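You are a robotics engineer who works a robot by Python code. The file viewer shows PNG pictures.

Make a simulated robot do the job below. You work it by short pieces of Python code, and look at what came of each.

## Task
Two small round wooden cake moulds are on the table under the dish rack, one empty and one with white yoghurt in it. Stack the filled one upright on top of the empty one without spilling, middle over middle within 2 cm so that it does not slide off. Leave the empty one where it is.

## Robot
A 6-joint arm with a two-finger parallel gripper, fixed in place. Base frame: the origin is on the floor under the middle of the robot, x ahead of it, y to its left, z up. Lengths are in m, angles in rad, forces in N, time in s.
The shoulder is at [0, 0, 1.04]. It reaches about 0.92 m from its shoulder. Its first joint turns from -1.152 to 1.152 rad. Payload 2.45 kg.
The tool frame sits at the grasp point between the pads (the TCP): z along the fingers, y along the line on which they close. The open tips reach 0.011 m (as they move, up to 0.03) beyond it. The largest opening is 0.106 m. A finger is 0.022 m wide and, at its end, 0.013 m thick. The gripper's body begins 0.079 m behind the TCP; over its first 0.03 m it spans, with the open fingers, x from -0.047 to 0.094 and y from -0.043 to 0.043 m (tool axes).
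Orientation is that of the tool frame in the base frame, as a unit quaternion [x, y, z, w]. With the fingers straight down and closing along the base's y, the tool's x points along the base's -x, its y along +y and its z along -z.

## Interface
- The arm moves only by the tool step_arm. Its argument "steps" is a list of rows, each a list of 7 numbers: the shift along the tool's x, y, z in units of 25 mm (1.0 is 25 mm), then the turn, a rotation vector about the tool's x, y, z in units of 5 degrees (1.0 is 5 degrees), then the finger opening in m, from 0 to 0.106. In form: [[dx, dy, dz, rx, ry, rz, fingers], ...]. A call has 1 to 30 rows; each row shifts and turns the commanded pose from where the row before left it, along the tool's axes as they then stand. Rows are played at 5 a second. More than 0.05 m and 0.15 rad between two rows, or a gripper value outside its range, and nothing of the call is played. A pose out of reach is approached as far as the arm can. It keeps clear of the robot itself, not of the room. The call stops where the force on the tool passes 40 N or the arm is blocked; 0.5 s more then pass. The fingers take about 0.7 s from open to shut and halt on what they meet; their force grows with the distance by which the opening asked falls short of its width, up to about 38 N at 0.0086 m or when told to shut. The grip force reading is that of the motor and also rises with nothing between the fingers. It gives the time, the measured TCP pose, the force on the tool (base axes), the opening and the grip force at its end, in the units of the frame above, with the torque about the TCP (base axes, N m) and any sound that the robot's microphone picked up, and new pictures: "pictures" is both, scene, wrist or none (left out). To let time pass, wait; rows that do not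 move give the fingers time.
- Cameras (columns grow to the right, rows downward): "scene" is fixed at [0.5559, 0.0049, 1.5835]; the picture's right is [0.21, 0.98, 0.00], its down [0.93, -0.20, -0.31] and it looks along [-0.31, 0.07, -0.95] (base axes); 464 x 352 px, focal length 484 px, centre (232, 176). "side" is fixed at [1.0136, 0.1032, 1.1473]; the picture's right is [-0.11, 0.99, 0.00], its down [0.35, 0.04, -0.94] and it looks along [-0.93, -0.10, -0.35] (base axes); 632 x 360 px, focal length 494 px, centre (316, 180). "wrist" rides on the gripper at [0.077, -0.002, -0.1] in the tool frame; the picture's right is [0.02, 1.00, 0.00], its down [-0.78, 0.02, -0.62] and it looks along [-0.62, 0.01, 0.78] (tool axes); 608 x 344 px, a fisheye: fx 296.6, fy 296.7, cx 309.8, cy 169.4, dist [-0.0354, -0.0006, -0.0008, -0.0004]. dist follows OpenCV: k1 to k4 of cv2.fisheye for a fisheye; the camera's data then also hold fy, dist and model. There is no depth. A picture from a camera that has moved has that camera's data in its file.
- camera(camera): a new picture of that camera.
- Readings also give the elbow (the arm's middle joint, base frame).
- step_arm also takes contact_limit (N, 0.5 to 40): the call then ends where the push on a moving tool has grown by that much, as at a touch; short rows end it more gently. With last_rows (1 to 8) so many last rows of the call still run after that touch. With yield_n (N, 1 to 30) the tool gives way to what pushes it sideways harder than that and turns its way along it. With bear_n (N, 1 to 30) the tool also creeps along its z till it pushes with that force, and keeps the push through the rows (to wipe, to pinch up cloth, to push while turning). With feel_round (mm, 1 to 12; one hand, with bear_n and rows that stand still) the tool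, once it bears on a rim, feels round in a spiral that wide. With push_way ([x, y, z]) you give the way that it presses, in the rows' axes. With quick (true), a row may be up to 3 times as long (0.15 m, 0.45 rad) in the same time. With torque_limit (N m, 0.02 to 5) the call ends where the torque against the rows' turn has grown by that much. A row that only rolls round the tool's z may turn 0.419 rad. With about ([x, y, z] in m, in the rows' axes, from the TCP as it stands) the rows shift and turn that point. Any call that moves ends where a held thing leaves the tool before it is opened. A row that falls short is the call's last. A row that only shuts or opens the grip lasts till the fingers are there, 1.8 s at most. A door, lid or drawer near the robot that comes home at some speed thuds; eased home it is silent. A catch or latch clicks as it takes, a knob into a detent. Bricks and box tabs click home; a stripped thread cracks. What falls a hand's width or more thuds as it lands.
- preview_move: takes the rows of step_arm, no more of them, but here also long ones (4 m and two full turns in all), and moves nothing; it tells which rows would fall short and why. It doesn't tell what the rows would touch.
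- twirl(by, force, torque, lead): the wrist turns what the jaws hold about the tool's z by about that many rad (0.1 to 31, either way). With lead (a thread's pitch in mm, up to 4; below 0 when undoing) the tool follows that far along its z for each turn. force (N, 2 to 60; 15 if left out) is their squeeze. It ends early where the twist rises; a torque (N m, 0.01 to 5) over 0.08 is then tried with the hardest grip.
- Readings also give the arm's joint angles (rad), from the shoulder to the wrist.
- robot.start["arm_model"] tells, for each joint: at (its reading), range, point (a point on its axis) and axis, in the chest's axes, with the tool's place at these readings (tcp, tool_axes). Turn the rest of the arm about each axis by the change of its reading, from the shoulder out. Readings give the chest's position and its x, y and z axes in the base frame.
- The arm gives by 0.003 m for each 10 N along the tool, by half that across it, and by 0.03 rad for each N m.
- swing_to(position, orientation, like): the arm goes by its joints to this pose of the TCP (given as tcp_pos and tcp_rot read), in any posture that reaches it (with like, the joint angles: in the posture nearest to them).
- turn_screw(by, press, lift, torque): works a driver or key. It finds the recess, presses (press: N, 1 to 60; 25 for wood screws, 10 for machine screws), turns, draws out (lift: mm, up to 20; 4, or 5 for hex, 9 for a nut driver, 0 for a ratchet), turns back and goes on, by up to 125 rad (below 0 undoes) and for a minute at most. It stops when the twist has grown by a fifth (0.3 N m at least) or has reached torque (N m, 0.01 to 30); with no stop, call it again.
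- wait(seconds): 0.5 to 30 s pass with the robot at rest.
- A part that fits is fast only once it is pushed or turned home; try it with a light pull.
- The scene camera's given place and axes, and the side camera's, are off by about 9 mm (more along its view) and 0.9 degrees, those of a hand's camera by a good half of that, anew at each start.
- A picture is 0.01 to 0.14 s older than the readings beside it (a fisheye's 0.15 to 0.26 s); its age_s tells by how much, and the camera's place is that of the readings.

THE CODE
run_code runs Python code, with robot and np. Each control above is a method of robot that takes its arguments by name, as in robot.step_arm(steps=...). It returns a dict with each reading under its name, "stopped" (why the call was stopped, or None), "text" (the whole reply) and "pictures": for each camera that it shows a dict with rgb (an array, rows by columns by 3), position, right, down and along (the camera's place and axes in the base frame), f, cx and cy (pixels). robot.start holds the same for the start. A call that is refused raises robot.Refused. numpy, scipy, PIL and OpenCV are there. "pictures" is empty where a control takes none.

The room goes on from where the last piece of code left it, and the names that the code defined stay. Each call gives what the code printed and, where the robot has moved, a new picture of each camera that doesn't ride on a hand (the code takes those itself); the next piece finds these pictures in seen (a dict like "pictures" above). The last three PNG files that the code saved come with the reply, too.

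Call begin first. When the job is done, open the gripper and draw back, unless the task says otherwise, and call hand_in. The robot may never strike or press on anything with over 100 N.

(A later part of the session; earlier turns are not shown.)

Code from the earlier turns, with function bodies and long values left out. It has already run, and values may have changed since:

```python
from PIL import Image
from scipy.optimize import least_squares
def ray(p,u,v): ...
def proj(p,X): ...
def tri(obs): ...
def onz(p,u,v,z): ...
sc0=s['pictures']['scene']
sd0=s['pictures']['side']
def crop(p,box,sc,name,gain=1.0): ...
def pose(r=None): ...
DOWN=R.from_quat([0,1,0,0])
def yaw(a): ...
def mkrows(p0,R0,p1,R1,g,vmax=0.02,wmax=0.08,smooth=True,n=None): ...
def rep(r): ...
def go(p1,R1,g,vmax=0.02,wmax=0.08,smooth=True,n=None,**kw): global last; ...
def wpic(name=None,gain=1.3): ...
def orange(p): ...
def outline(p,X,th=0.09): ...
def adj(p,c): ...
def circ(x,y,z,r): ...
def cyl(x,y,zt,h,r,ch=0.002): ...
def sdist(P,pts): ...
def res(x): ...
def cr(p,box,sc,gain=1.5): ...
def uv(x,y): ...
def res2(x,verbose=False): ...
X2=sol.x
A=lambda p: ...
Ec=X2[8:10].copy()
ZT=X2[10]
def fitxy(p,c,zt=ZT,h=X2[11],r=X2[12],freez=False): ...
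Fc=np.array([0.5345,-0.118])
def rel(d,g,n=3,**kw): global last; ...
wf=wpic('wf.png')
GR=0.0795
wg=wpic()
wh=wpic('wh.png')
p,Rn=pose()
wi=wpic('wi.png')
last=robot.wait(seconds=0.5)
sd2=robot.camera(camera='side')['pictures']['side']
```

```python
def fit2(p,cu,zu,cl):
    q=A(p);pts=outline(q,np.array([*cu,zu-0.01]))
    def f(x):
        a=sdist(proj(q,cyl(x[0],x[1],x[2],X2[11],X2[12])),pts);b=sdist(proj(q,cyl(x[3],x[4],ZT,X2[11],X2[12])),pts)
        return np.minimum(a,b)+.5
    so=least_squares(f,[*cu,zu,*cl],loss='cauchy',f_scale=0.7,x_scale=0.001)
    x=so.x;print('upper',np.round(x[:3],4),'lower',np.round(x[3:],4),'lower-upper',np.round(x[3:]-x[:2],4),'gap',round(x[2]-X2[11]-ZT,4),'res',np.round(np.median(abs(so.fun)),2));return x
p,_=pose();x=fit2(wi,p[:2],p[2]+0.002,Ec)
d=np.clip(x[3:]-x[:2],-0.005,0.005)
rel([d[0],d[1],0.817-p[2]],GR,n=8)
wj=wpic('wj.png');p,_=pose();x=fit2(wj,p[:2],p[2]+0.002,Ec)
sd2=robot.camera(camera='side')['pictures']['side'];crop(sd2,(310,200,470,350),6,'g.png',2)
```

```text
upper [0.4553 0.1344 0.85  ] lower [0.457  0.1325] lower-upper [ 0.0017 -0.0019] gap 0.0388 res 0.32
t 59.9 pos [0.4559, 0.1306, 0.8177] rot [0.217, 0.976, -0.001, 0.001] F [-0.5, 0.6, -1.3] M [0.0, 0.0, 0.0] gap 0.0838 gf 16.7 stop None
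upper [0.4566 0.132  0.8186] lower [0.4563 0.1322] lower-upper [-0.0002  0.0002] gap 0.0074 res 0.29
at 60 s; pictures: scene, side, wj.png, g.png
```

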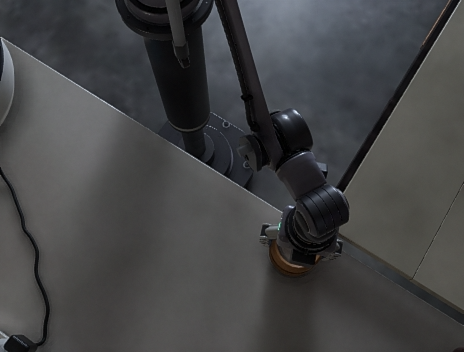

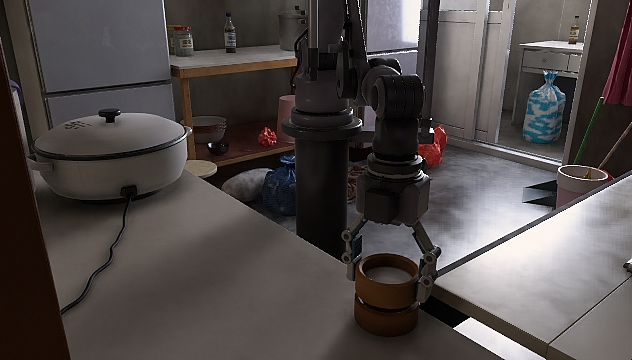

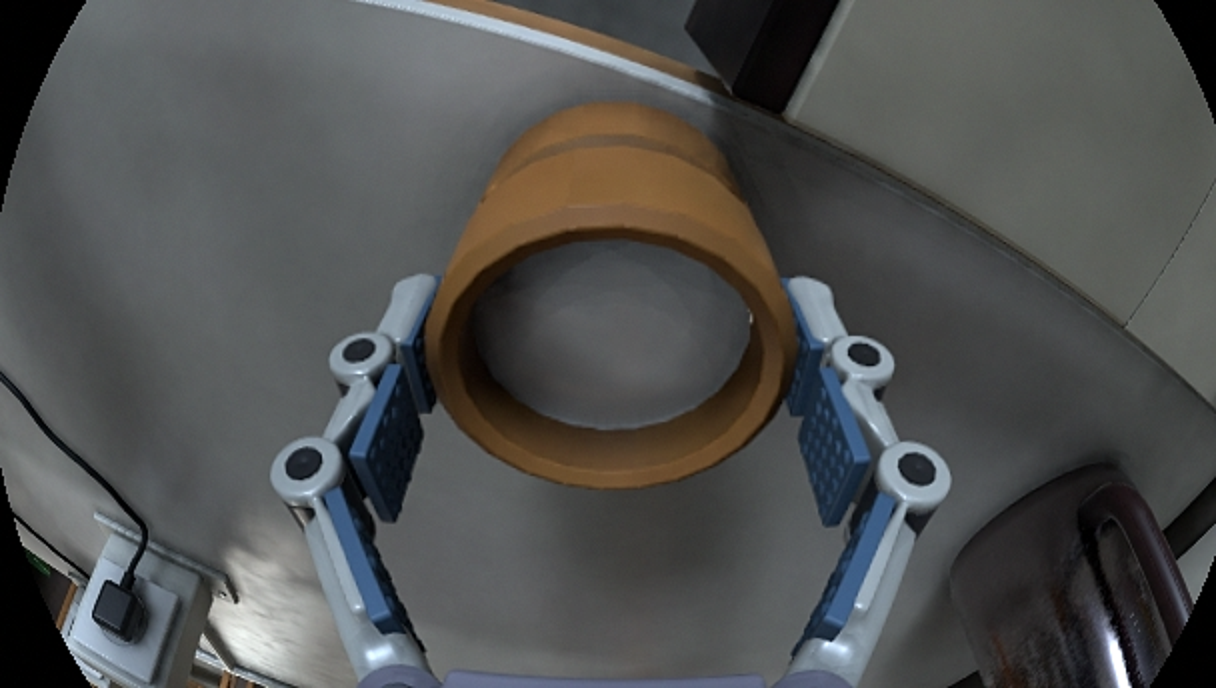

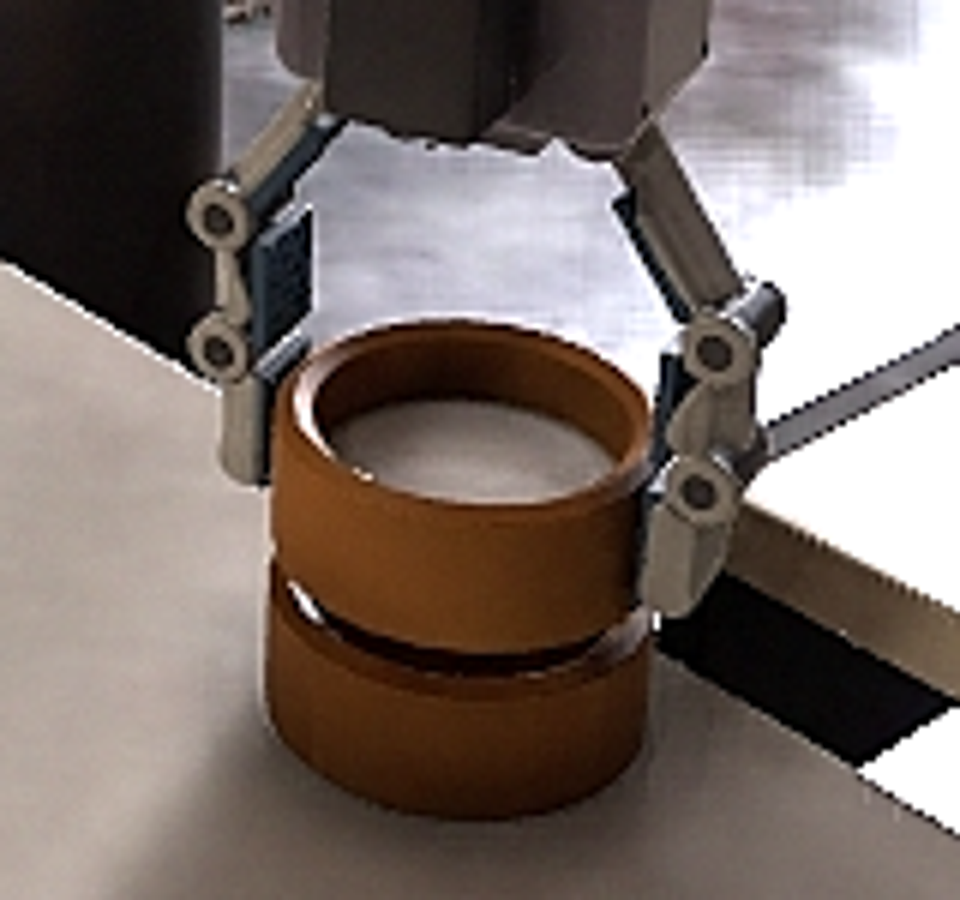

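```python
print(robot.wait(seconds=1)['text'].split('\n')[4])
last=robot.step_arm(steps=[[0,0,0.0007/0.025,0,0,0,GR]]*18,contact_limit=2.5);rep(last)
last=robot.wait(seconds=1);print(last['text'])
wk=wpic('wk.png');p,_=pose();x=fit2(wk,p[:2],p[2]+0.002,Ec)
sd2=robot.camera(camera='side')['pictures']['side'];crop(sd2,(310,200,470,350),6,'g.png',2)
```

```text
mean force: [0.13, 0.18, -0.81]
t 65.6 pos [0.456, 0.1309, 0.8053] rot [0.217, 0.976, -0.001, 0.001] F [-0.2, -0.2, 0.4] M [-0.01, -0.03, 0.01] gap 0.0838 gf 16.5 stop stopped in row 18: the force on the tool changed by as much as was asked; the commanded pose now lies on the row's line, as far along as the tool got
time_s: 66.6
tcp_pos: [0.456, 0.1309, 0.8053]
tcp_rot: [0.217, 0.976, -0.001, 0.001]
contact_force: [0.1, 0.6, 0.4]
mean force: [-0.14, 0.0, -0.01]
moment: [-0.02, -0.03, 0.0]
finger_gap: 0.0838
grasp_force: 17.2
joint angles: [-0.279, 0.747, 0.0, 2.541, 0.0, 1.571, 0.714]
elbow: [0.2033, 0.0584, 1.2689]
chest position: [-0.0006, -0.0006, 1.0402]
chest axes: [[1.0, 0.0, 0.0], [0.0, 1.0, 0.0], [0.0, 0.0, 1.0]]
upper [0.4572 0.1316 0.8076] lower [0.4569 0.132 ] lower-upper [-0.0003  0.0004] gap -0.0036 res 0.31
at 67 s; pictures: scene, side, wk.png, g.png
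```

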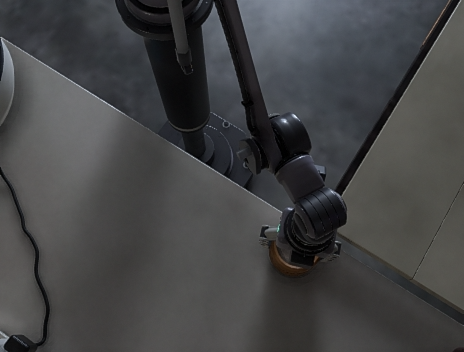

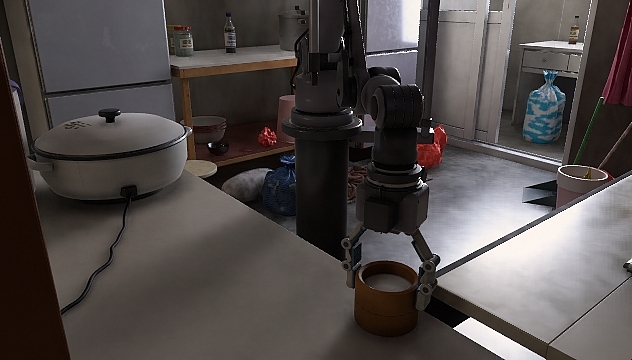

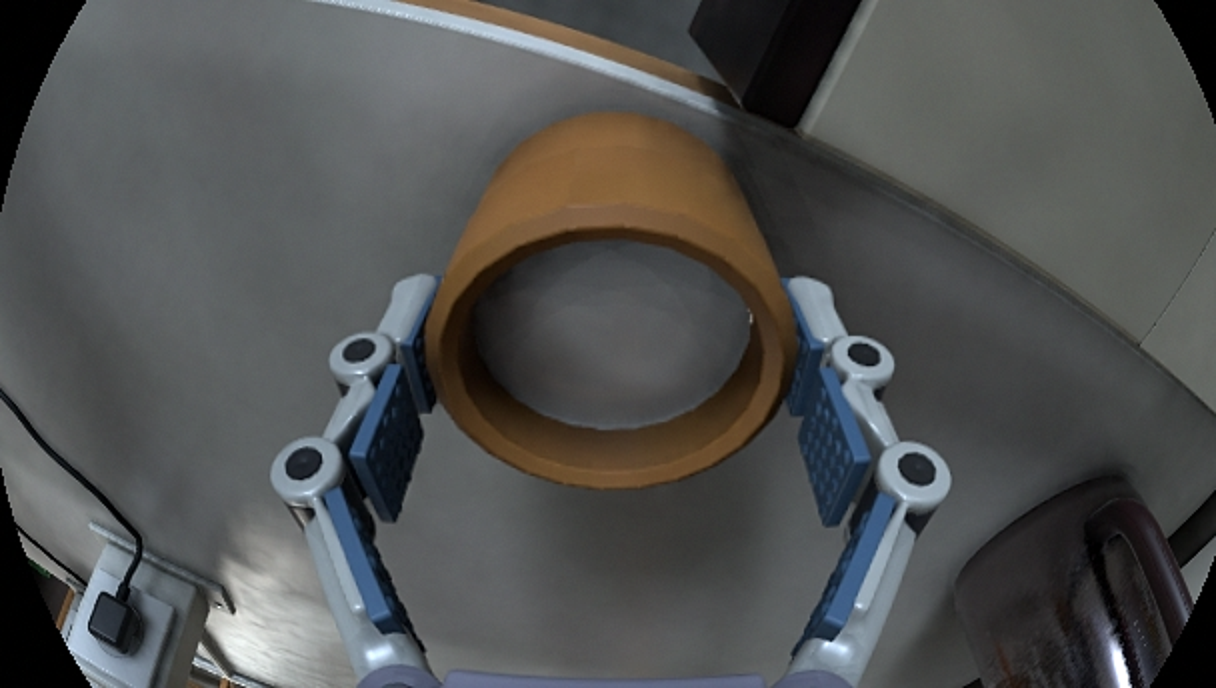

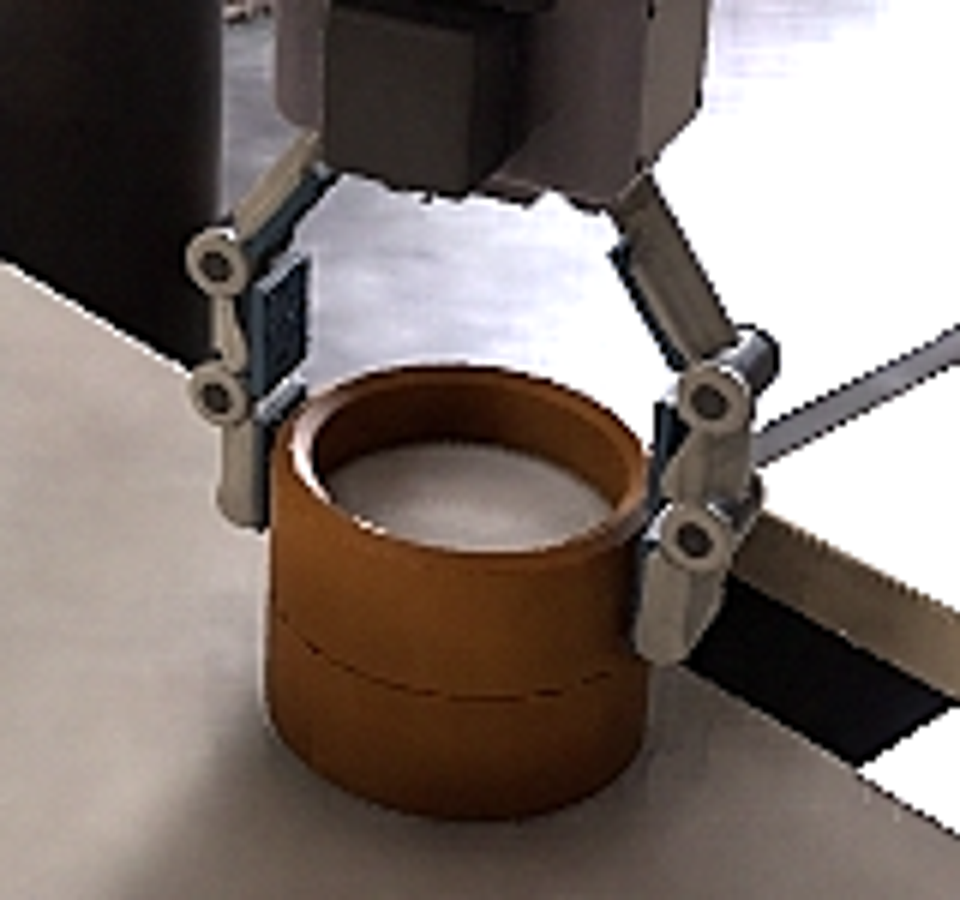

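```python
last=robot.step_arm(steps=[[0,0,0,0,0,0,g] for g in (0.083,0.0865,0.090,0.094,0.098,0.102,0.106,0.106)]);rep(last)
wl=wpic('wl.png');p,_=pose();x=fit2(wl,p[:2],p[2]+0.002,Ec)
```

```text
t 69.0 pos [0.456, 0.1309, 0.8053] rot [0.217, 0.976, -0.001, 0.001] F [-0.3, 0.1, 0.0] M [0.02, 0.02, 0.01] gap 0.1056 gf 0.0 stop None
upper [0.4568 0.1321 0.808 ] lower [0.457  0.1319] lower-upper [ 0.0002 -0.0002] gap -0.0032 res 0.28
at 70 s; pictures: scene, side, wl.png
```

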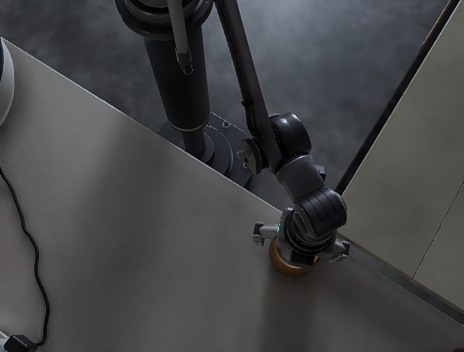

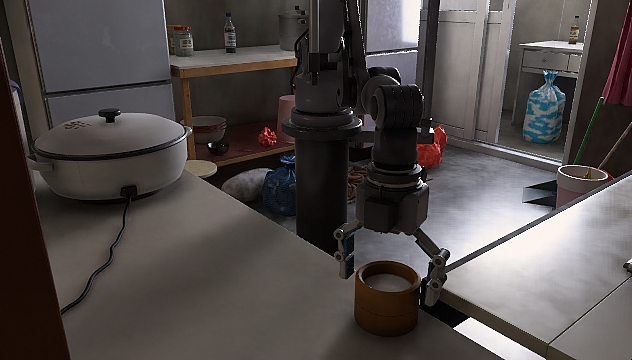

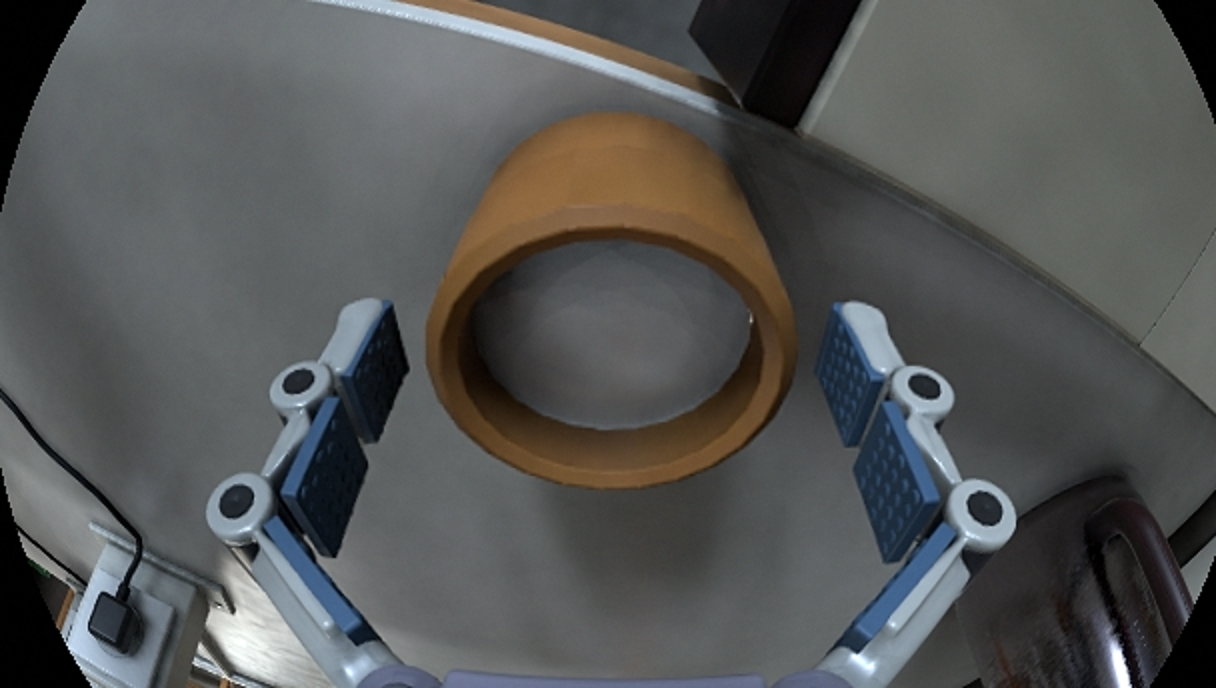

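```python
rel([0,0,0.10],0.106,n=14)
go([0.33,0.22,0.98],DOWN,0.106,vmax=0.025)
last=robot.wait(seconds=4);print(last['text'])
wm=wpic('wm.png')
scf=robot.camera(camera='scene')['pictures']['scene'];sdf=robot.camera(camera='side')['pictures']['side']
Image.fromarray(np.vstack([cr(p,(120,245,440,360),4,2) for p in (sd0,sdf)])).save('g.png')
Image.fromarray(np.hstack([cr(p,(110,200,340,352),3,1.8) for p in (sc0,scf)])).save('h.png')
```

```text
t 72.5 pos [0.4565, 0.13, 0.9048] rot [0.217, 0.976, -0.001, 0.001] F [-0.1, -0.3, 1.3] M [0.02, 0.01, 0.03] gap 0.1056 gf 0.1 stop None
t 75.3 pos [0.3304, 0.2189, 0.9818] rot [-0.002, 1.0, 0.002, -0.004] F [-0.1, -0.7, 0.0] M [0.04, 0.0, 0.03] gap 0.1056 gf 0.0 stop None
time_s: 79.3
tcp_pos: [0.3306, 0.2188, 0.9817]
tcp_rot: [-0.001, 1.0, 0.002, -0.004]
contact_force: [-0.8, 0.0, 0.6]
mean force: [0.12, 0.07, 0.11]
moment: [-0.01, 0.05, 0.01]
finger_gap: 0.1056
grasp_force: 0.0
joint angles: [-0.581, 0.145, 0.0, 2.084, 0.009, 1.573, 0.579]
elbow: [0.0408, 0.0242, 1.3495]
chest position: [-0.0006, -0.0006, 1.0402]
chest axes: [[1.0, 0.0, 0.0], [0.0, 1.0, 0.0], [0.0, 0.0, 1.0]]
at 80 s; pictures: scene, side, wm.png, g.png, h.png
```

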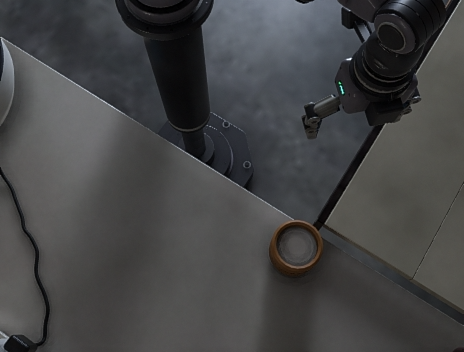

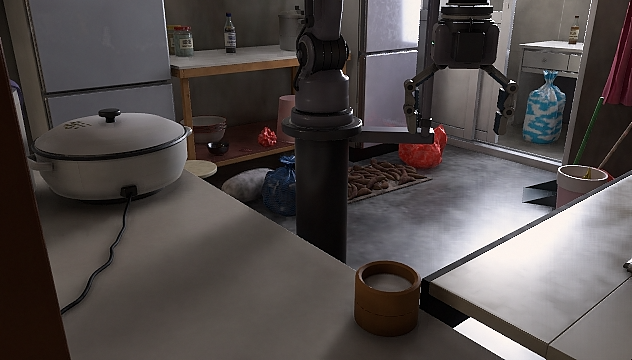

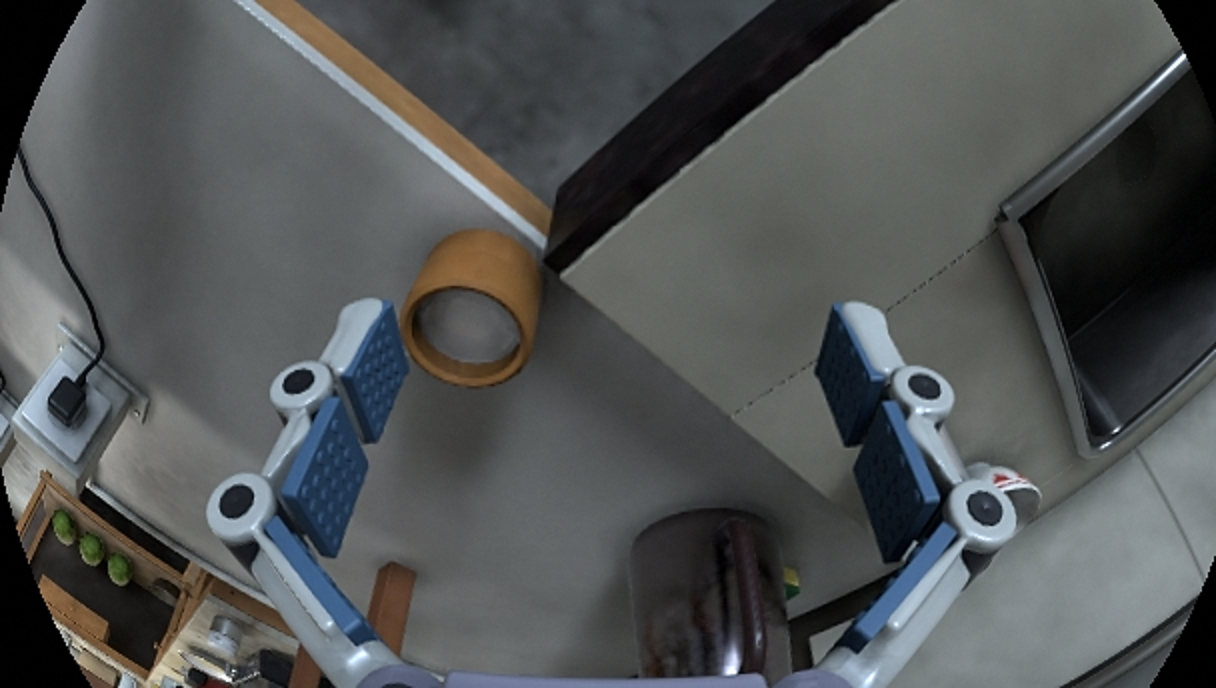

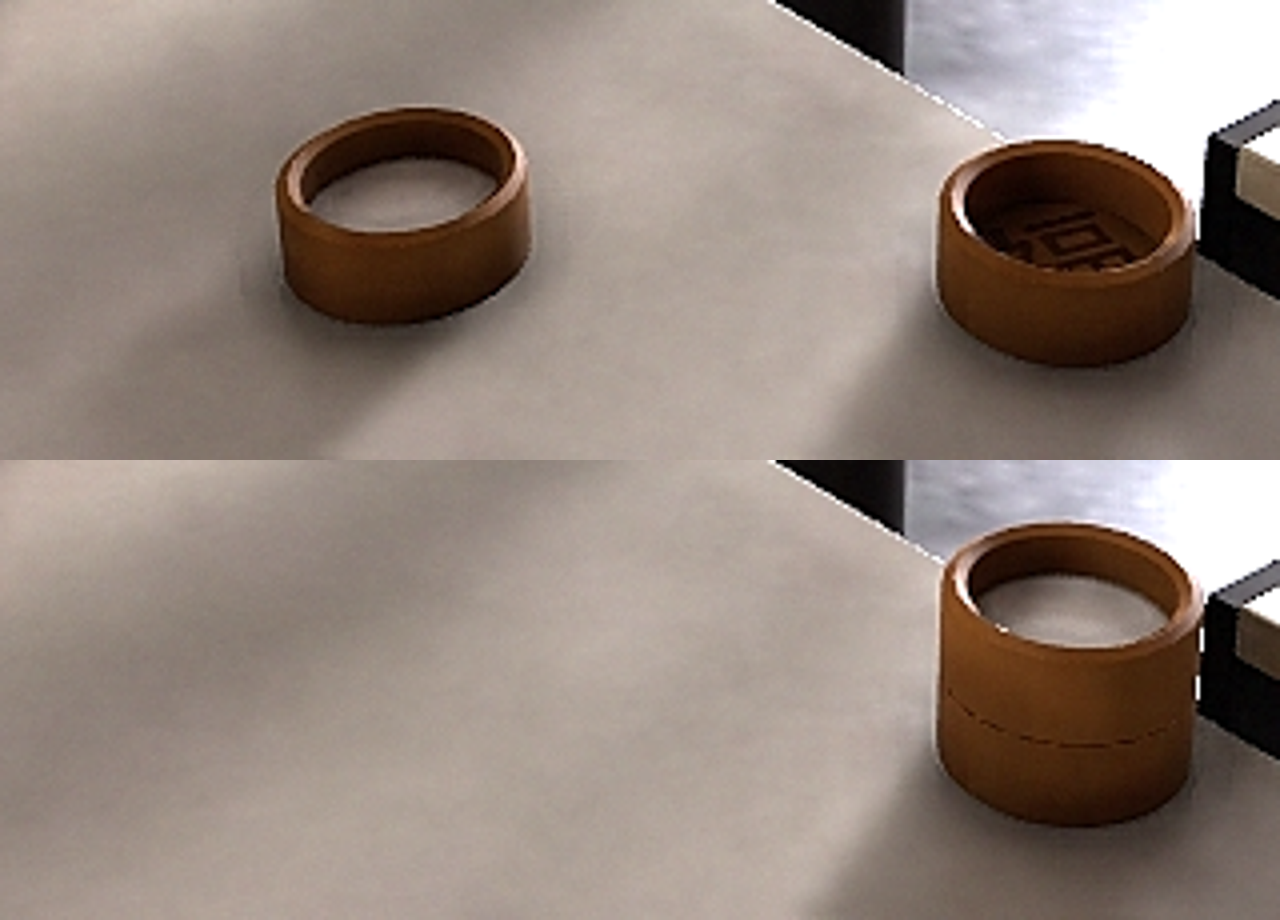

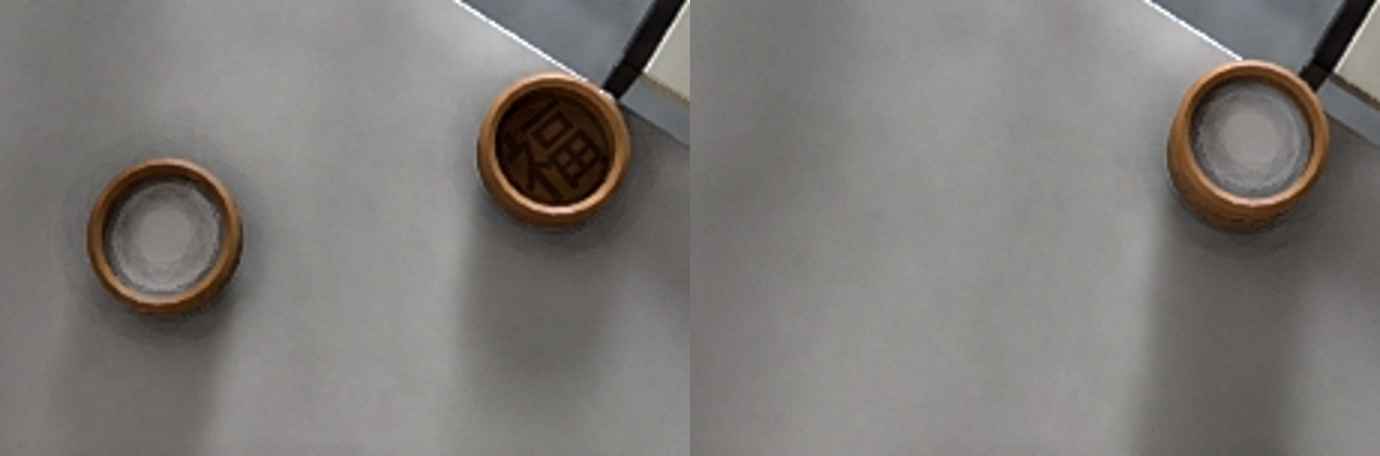

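Request:
hand_in()

```text
Handed in.
```

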